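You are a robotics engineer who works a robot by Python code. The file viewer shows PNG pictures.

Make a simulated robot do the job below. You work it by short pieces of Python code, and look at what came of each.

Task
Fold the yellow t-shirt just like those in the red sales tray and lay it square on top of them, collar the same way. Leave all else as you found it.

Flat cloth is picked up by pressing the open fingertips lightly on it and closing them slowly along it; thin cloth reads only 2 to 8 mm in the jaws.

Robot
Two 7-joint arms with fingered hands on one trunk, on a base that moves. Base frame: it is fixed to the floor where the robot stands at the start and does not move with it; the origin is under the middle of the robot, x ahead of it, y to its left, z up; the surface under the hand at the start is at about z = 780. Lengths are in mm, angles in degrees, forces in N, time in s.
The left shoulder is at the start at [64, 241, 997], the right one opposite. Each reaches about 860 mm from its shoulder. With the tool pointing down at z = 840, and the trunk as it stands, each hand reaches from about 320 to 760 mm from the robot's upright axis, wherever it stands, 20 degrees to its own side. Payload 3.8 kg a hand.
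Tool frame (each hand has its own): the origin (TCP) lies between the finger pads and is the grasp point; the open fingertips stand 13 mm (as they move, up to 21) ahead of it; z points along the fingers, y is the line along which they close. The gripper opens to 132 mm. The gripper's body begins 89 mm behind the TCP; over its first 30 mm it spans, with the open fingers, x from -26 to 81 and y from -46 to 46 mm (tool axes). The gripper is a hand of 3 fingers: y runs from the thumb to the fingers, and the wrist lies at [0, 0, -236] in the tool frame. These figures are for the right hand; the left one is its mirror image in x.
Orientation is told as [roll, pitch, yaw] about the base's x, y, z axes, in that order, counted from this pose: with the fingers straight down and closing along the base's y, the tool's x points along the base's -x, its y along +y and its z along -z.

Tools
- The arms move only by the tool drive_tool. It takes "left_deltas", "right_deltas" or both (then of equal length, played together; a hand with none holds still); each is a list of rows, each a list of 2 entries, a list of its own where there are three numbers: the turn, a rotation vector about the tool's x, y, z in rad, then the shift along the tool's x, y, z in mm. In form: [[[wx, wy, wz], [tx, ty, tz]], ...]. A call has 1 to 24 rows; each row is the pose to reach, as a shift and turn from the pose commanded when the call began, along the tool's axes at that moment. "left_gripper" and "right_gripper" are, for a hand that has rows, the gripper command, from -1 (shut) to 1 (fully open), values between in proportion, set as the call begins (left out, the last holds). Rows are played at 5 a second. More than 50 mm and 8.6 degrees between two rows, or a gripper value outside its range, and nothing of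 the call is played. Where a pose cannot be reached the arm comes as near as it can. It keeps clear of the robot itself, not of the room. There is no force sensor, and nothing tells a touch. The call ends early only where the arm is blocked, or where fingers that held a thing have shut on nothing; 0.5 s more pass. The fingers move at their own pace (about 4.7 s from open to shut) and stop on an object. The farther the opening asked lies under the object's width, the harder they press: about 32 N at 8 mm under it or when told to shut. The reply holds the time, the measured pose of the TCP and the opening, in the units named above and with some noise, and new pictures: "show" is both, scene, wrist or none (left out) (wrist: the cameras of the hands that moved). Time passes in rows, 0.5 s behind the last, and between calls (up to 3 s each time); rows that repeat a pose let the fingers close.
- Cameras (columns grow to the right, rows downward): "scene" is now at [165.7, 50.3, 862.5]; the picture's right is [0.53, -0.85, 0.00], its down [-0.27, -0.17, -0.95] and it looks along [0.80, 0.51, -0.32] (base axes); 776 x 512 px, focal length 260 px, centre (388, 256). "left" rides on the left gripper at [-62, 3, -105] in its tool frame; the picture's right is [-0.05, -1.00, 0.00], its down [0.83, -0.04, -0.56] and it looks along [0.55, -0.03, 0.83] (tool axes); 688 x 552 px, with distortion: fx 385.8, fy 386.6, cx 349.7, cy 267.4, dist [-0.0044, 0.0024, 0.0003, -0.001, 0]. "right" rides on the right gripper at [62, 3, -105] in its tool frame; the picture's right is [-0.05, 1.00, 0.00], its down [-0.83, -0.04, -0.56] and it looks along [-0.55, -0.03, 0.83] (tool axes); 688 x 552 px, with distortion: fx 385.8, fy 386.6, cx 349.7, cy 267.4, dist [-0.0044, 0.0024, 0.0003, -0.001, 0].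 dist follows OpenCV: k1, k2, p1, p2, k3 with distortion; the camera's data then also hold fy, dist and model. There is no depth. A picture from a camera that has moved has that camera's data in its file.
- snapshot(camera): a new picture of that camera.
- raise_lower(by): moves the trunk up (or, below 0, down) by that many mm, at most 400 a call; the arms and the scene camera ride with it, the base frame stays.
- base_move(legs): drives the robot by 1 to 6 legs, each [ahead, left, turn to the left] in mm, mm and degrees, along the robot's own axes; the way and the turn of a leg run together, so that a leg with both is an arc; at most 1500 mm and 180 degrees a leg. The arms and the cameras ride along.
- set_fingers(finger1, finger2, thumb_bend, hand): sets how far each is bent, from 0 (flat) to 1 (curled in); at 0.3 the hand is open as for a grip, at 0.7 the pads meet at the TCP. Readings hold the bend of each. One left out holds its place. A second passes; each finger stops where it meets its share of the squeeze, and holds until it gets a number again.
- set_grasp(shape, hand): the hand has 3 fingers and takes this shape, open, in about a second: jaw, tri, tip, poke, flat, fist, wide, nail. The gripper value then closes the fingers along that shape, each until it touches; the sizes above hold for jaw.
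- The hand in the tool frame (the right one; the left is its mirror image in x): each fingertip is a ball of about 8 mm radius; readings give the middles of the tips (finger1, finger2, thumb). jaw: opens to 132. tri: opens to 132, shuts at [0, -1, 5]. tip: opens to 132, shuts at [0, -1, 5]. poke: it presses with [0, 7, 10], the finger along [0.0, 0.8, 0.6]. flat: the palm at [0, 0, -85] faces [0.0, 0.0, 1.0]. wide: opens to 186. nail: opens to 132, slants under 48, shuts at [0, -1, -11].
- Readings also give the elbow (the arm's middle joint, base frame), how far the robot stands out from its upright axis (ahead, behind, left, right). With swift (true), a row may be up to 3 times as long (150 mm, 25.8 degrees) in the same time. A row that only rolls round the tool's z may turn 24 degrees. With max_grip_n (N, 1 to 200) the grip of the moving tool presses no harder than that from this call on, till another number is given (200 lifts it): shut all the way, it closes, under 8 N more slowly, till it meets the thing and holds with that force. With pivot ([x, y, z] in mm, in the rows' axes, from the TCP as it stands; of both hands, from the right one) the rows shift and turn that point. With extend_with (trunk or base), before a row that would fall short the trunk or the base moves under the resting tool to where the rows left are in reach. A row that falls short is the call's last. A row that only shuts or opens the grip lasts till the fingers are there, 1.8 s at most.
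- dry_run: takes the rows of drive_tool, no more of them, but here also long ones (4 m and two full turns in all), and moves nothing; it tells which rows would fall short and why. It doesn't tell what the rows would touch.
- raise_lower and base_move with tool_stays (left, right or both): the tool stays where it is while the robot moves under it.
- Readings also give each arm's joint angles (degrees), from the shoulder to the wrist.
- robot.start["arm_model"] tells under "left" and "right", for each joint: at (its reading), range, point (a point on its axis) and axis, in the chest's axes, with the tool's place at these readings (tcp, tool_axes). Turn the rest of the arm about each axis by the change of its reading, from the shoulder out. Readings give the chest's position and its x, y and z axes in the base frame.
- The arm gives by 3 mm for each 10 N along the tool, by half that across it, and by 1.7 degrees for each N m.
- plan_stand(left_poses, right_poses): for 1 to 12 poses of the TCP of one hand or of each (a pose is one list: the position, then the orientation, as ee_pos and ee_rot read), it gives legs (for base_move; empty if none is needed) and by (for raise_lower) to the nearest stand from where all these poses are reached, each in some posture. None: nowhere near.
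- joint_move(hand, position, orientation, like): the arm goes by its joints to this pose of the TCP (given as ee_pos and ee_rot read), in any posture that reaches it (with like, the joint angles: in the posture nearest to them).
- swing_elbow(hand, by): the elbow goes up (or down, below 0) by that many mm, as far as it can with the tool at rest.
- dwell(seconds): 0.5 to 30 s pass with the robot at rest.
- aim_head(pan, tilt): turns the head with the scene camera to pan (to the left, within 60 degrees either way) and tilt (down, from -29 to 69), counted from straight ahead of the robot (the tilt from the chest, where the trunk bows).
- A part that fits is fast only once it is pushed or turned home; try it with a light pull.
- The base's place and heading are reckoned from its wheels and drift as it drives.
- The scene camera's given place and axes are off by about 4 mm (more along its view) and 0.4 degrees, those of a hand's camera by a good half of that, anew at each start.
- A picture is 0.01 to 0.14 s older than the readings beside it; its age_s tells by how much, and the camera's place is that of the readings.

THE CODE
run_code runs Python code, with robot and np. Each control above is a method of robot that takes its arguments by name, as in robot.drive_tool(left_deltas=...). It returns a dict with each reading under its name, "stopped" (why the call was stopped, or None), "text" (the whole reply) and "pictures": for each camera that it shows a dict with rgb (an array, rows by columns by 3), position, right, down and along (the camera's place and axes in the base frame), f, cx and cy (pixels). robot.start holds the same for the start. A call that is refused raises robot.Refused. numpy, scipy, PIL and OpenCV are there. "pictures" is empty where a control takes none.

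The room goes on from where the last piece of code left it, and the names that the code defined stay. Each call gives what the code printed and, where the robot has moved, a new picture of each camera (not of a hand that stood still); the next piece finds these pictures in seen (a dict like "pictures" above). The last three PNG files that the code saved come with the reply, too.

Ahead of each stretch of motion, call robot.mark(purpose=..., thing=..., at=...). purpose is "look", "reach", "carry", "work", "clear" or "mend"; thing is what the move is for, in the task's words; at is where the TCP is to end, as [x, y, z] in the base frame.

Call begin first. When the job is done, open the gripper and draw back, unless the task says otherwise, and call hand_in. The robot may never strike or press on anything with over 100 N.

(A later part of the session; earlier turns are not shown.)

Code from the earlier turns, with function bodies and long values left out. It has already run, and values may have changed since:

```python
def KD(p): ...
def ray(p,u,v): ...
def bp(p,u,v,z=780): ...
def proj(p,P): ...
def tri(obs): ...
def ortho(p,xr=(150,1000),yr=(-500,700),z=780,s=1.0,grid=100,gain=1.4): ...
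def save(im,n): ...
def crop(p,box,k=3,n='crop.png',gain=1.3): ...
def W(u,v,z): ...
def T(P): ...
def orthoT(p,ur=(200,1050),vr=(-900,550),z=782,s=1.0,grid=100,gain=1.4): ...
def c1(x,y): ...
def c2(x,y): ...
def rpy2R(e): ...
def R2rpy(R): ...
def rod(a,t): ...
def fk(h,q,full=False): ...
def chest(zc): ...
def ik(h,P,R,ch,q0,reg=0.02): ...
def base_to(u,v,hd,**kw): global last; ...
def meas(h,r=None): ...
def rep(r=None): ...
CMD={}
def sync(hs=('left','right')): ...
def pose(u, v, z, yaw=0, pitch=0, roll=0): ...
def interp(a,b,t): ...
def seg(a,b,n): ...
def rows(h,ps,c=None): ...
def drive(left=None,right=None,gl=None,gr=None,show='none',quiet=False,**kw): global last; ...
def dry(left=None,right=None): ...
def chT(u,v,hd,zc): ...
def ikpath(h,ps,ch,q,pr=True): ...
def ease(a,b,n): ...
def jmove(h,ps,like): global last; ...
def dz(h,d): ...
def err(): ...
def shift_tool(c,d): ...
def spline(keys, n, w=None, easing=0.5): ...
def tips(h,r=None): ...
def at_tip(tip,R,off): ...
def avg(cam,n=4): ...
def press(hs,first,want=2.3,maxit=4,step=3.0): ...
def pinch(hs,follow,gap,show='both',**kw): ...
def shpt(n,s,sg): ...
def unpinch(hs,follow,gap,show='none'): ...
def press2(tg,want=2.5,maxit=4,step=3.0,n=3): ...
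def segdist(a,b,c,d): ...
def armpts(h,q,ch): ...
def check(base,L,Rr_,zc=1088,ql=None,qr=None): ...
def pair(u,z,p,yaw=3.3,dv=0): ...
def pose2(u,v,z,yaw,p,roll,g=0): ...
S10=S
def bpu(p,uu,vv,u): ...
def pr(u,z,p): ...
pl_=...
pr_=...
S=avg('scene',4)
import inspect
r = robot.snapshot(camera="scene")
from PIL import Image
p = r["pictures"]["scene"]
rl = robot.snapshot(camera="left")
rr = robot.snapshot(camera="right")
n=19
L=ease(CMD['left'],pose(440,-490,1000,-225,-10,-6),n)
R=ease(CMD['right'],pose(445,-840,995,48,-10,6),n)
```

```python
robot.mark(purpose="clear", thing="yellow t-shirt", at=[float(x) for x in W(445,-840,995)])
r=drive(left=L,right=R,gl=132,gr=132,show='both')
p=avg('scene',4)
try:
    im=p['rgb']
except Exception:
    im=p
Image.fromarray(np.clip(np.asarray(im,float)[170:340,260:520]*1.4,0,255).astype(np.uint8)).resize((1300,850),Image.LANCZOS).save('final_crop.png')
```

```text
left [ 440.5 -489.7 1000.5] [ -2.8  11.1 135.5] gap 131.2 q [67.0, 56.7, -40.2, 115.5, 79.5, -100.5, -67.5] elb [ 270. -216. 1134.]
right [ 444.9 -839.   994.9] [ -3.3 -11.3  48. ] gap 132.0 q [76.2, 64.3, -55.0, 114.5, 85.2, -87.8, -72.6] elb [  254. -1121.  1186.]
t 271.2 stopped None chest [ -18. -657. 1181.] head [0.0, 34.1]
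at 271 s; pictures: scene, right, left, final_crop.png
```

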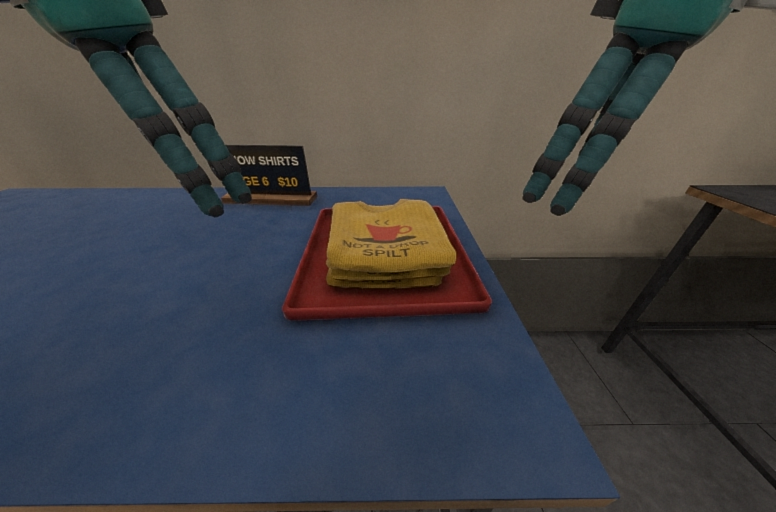

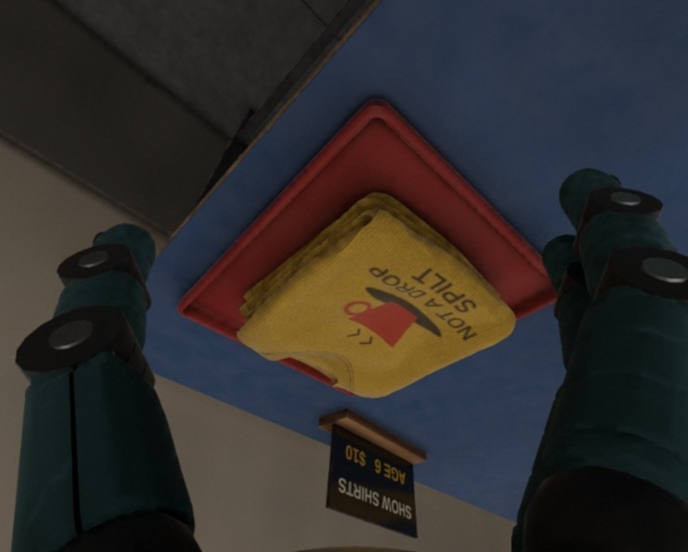

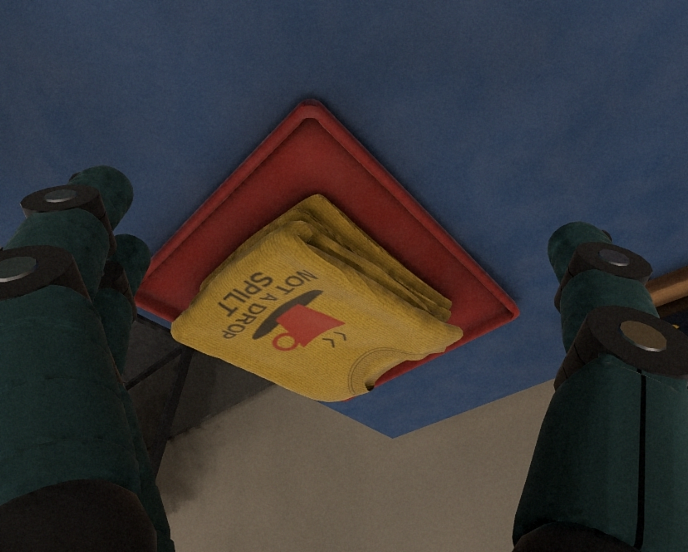

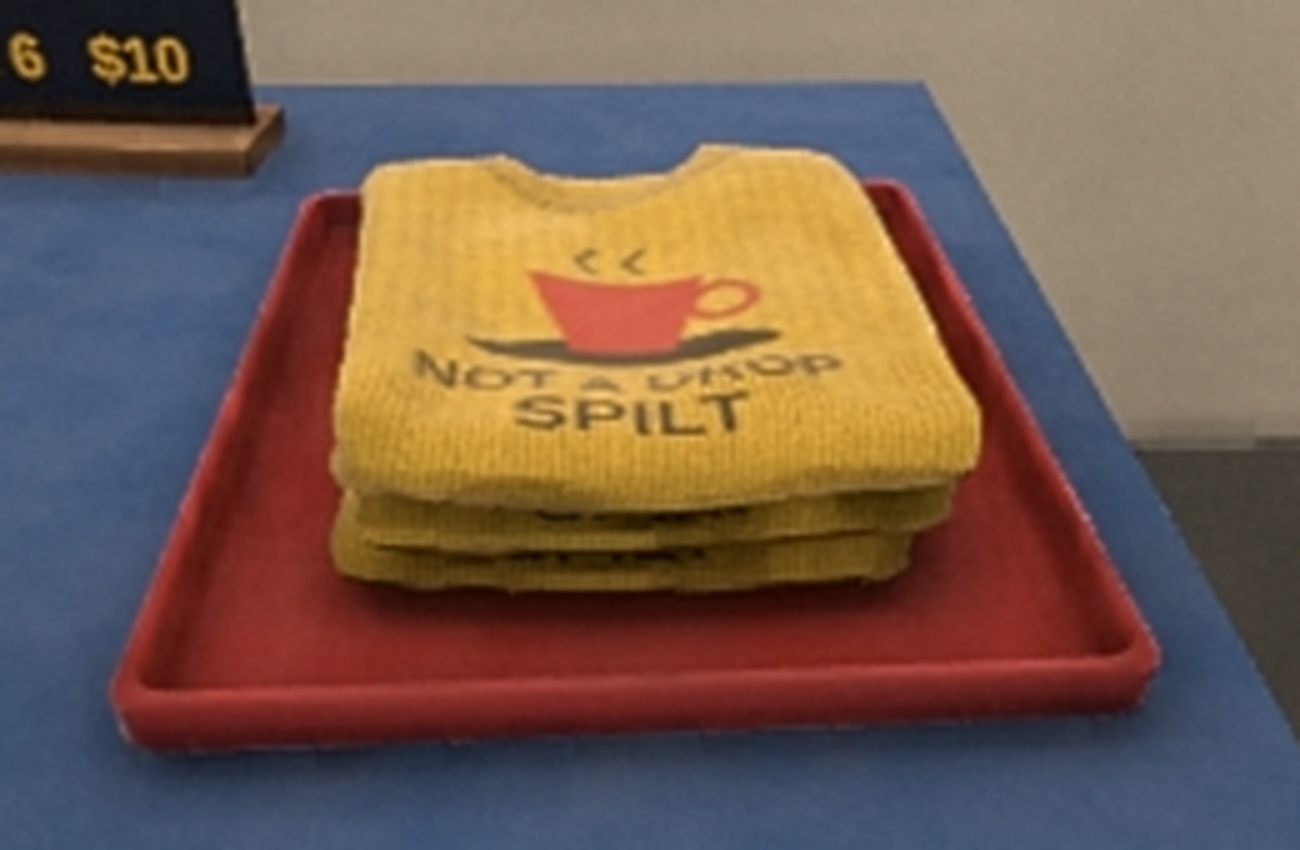

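```python
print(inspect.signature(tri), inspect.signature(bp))
pl=avg('left',4); pr=avg('right',4); ps=avg('scene',4)
def big(p,box,k,name):
    im=np.clip(np.asarray(p['rgb'],float)[box[1]:box[3],box[0]:box[2]]*1.6,0,255).astype(np.uint8)
    Image.fromarray(im).resize(((box[2]-box[0])*k,(box[3]-box[1])*k),Image.LANCZOS).save(name)
big(pl,(150,170,490,420),4,'bl.png')
big(pr,(210,170,550,420),4,'br.png')
```

```text
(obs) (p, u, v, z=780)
at 271 s; pictures: bl.png, br.png
```

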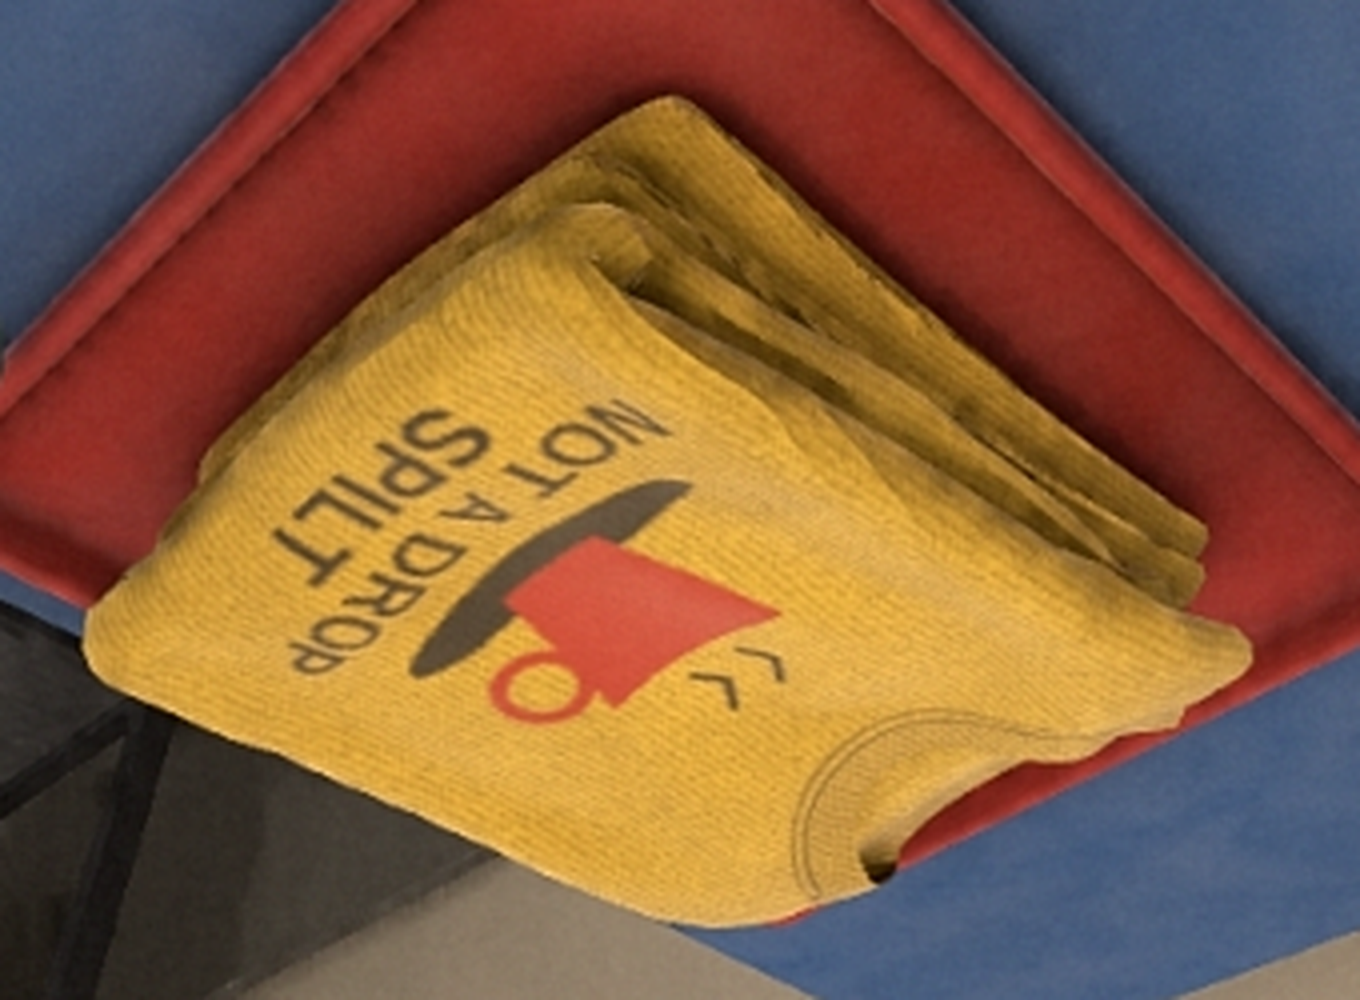

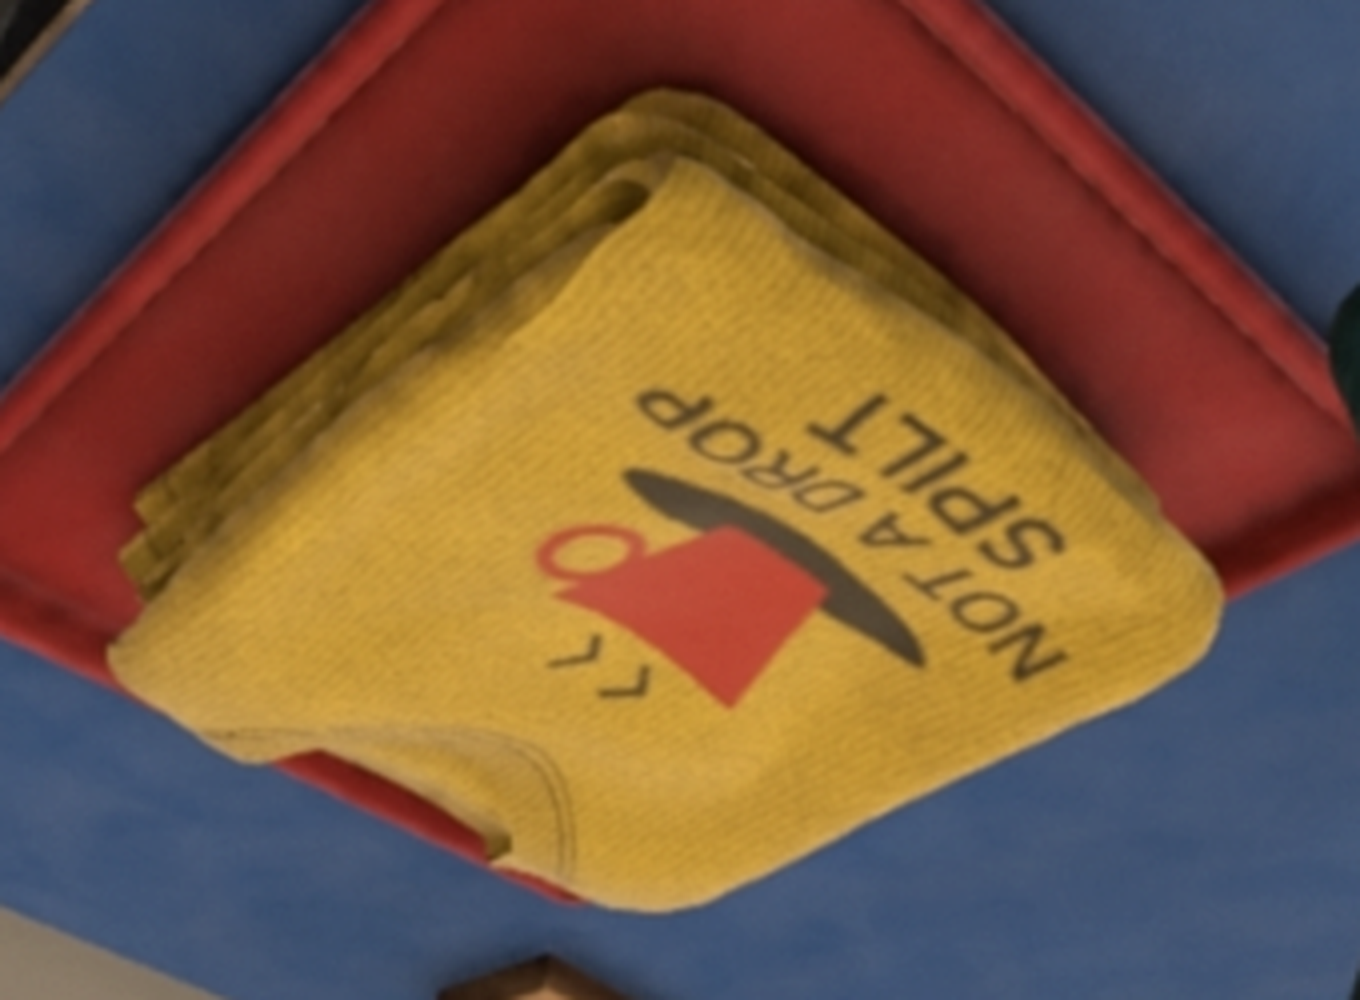

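```python
import cv2
def ray(p,x,y):
    f=p['f']; fy=p.get('fy',f)
    d=np.array(p['right'])*(x-p['cx'])/f+np.array(p['down'])*(y-p['cy'])/fy+np.array(p['along'])
    return np.array(p['position'],float), d/np.linalg.norm(d)
def tri2(obs):
    A=np.zeros((3,3));b=np.zeros(3);rs=[]
    for p,x,y in obs:
        o,d=ray(p,x,y);M=np.eye(3)-np.outer(d,d);A+=M;b+=M@o;rs.append((o,M))
    X=np.linalg.solve(A,b)
    return np.round(T(X),0),[round(float(np.linalg.norm(M@(X-o))),1) for o,M in rs]
l=lambda x,y:(pl,150+x/4-0.5,170+y/4-0.5)
rr_=lambda x,y:(pr,210+x/4-0.5,170+y/4-0.5)
s=lambda x,y:(ps,260+x/5-0.5,170+y/5-0.5)
F={'cup TL':[l(782,614),rr_(732,708),s(527,270)],
'cup TR':[l(614,708),rr_(553,596),s(703,276)],
'cup BL':[l(592,536),rr_(828,594),s(566,352)],
'cup BR':[l(503,603),rr_(725,527),s(680,352)],
'saucer L':[l(692,484),rr_(925,666),s(467,338)],
'saucer R':[l(412,676),rr_(624,472),s(780,332)],
'collar R tip':[l(885,882),rr_(255,760),s(705,145)],
'collar L tip':[l(1075,760),rr_(492,860),s(505,155)],
'far L corner':[l(1250,650),s(372,170)],
'far R corner':[rr_(110,655),s(835,158)],
'near R corner':[rr_(680,160),s(978,410)],
}
for k,o in F.items(): print(k,*tri2(o))
def onz(o,z):
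    a,d=ray(*o); return np.round(T(a+d*(z-a[2])/d[2]),0)
for z in (790,800,810,820):
    print(z,'sample1 farL',onz(l(1208,535),z),'sample2 farL',onz(l(1203,572),z),'s1 farR',onz(rr_(135,500),z),'s2 farR',onz(rr_(120,555),z),'s1 nearL',onz(l(675,97),z),'s1 nearR',onz(rr_(665,90),z))
```

```text
cup TL [ 603. -630.  859.] [8.8, 1.7, 9.2]
cup TR [ 606. -691.  855.] [9.0, 1.7, 9.7]
cup BL [ 556. -646.  854.] [8.6, 2.5, 10.2]
cup BR [ 559. -681.  853.] [8.7, 1.8, 9.9]
saucer L [ 554. -613.  859.] [8.1, 1.3, 8.6]
saucer R [ 560. -714.  858.] [8.4, 2.2, 9.5]
collar R tip [ 723. -696.  857.] [10.2, 1.9, 9.0]
collar L tip [ 709. -615.  858.] [9.0, 2.5, 10.3]
far L corner [ 699. -558.  856.] [8.2, 8.2]
far R corner [ 723. -747.  844.] [1.7, 1.7]
near R corner [ 503. -761.  852.] [4.8, 4.8]
790 sample1 farL [ 744. -579.  790.] sample2 farL [ 759. -589.  790.] s1 farR [ 729. -751.  790.] s2 farR [ 755. -739.  790.] s1 nearL [ 519. -587.  790.] s1 nearR [ 519. -748.  790.]
800 sample1 farL [ 731. -574.  800.] sample2 farL [ 746. -584.  800.] s1 farR [ 718. -755.  800.] s2 farR [ 742. -744.  800.] s1 nearL [ 514. -583.  800.] s1 nearR [ 514. -753.  800.]
810 sample1 farL [ 719. -569.  810.] sample2 farL [ 733. -579.  810.] s1 farR [ 706. -760.  810.] s2 farR [ 730. -750.  810.] s1 nearL [ 509. -578.  810.] s1 nearR [ 509. -758.  810.]
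820 sample1 farL [ 707. -565.  820.] sample2 farL [ 721. -574.  820.] s1 farR [ 694. -765.  820.] s2 farR [ 717. -755.  820.] s1 nearL [ 505. -573.  820.] s1 nearR [ 505. -763.  820.]
at 271 s; pictures: none, as the robot has not moved
```

```python
for k,o in F.items():
    if len(o)==3:
        print(k,'L+R',*tri2([o[0],o[1]]),'R+S',*tri2([o[1],o[2]]),'L+S',*tri2([o[0],o[2]]))
print('tray NL',tri2([(pl,308,104),s(122,693)]))
print('tray NR',tri2([(pr,377,104),s(1150,652)]))
print('tray FL',tri2([(pl,515,313),s(310,198)]))
print('tray FR',tri2([(pr,184,307),s(898,183)]))
print('table far R corner',tri2([(pl,393,437),s(922,85)]))
for p in (pl,pr,ps): print(np.round(T(np.array(p['position'])),1),p['f'],p['cx'],p['cy'])
a=np.clip(np.asarray(S10['rgb'],float)[170:340,260:520]*1.4,0,255).astype(np.uint8)
print(np.round(T(np.array(S10['position'])),1))
Image.fromarray(a).resize((1300,850),Image.LANCZOS).save('before.png')
```

```text
cup TL L+R [ 603. -634.  863.] [3.5, 3.5] R+S [ 610. -622.  849.] [1.7, 1.7] L+S [ 598. -628.  862.] [8.8, 8.8]
cup TR L+R [ 606. -695.  861.] [3.2, 3.2] R+S [ 615. -685.  844.] [2.1, 2.1] L+S [ 602. -688.  858.] [9.1, 9.1]
cup BL L+R [ 557. -651.  859.] [2.1, 2.1] R+S [ 565. -637.  842.] [2.1, 2.1] L+S [ 551. -643.  858.] [9.0, 9.0]
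cup BR L+R [ 560. -685.  858.] [2.4, 2.4] R+S [ 567. -675.  842.] [2.7, 2.7] L+S [ 556. -679.  855.] [9.1, 9.1]
saucer L L+R [ 555. -618.  864.] [2.9, 2.9] R+S [ 560. -606.  850.] [1.7, 1.7] L+S [ 551. -612.  862.] [8.2, 8.2]
saucer R L+R [ 560. -718.  863.] [2.4, 2.4] R+S [ 568. -708.  847.] [1.4, 1.4] L+S [ 555. -710.  862.] [8.5, 8.5]
collar R tip L+R [ 722. -699.  863.] [5.5, 5.5] R+S [ 732. -691.  847.] [1.9, 1.9] L+S [ 720. -694.  860.] [9.6, 9.6]
collar L tip L+R [ 708. -620.  863.] [3.3, 3.3] R+S [ 724. -606.  846.] [2.0, 2.0] L+S [ 698. -612.  864.] [9.1, 9.1]
tray NL (array([ 446., -527.,  809.]), [4.3, 4.3])
tray NR (array([ 463., -807.,  800.]), [1.3, 1.3])
tray FL (array([ 763., -515.,  817.]), [9.5, 9.5])
tray FR (array([ 790., -791.,  801.]), [0.9, 0.9])
table far R corner (array([ 974., -842.,  800.]), [12.7, 12.7])
[ 377.4 -440.5 1090.5] 385.8 349.7 267.4
[ 384.  -893.6 1083.4] 385.8 349.7 267.4
[ 195.3 -659.6 1057.9] 260.0 388.0 256.0
[ 195.3 -659.6 1057.8]
at 271 s; pictures: before.png
```

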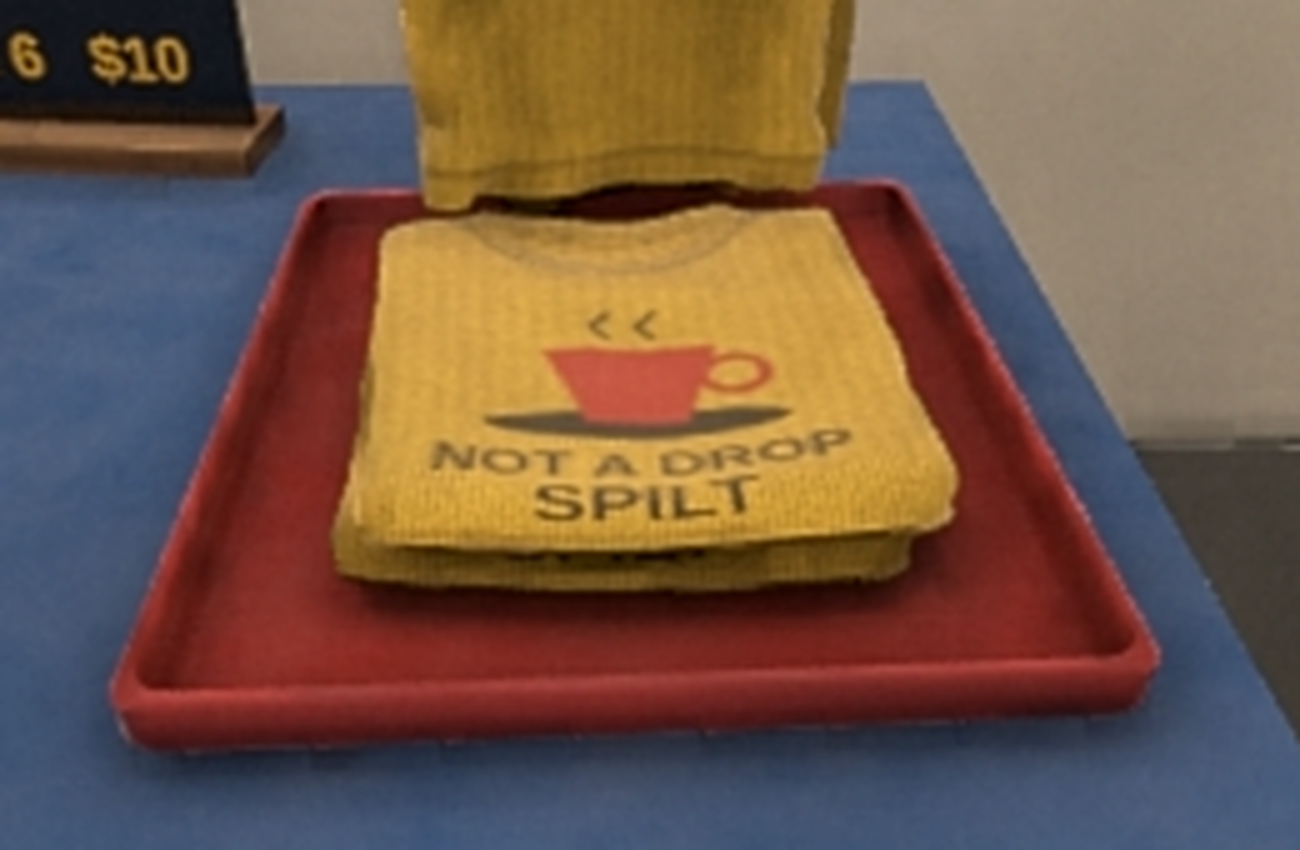

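Request:
hand_in()

```text
Handed in.
```

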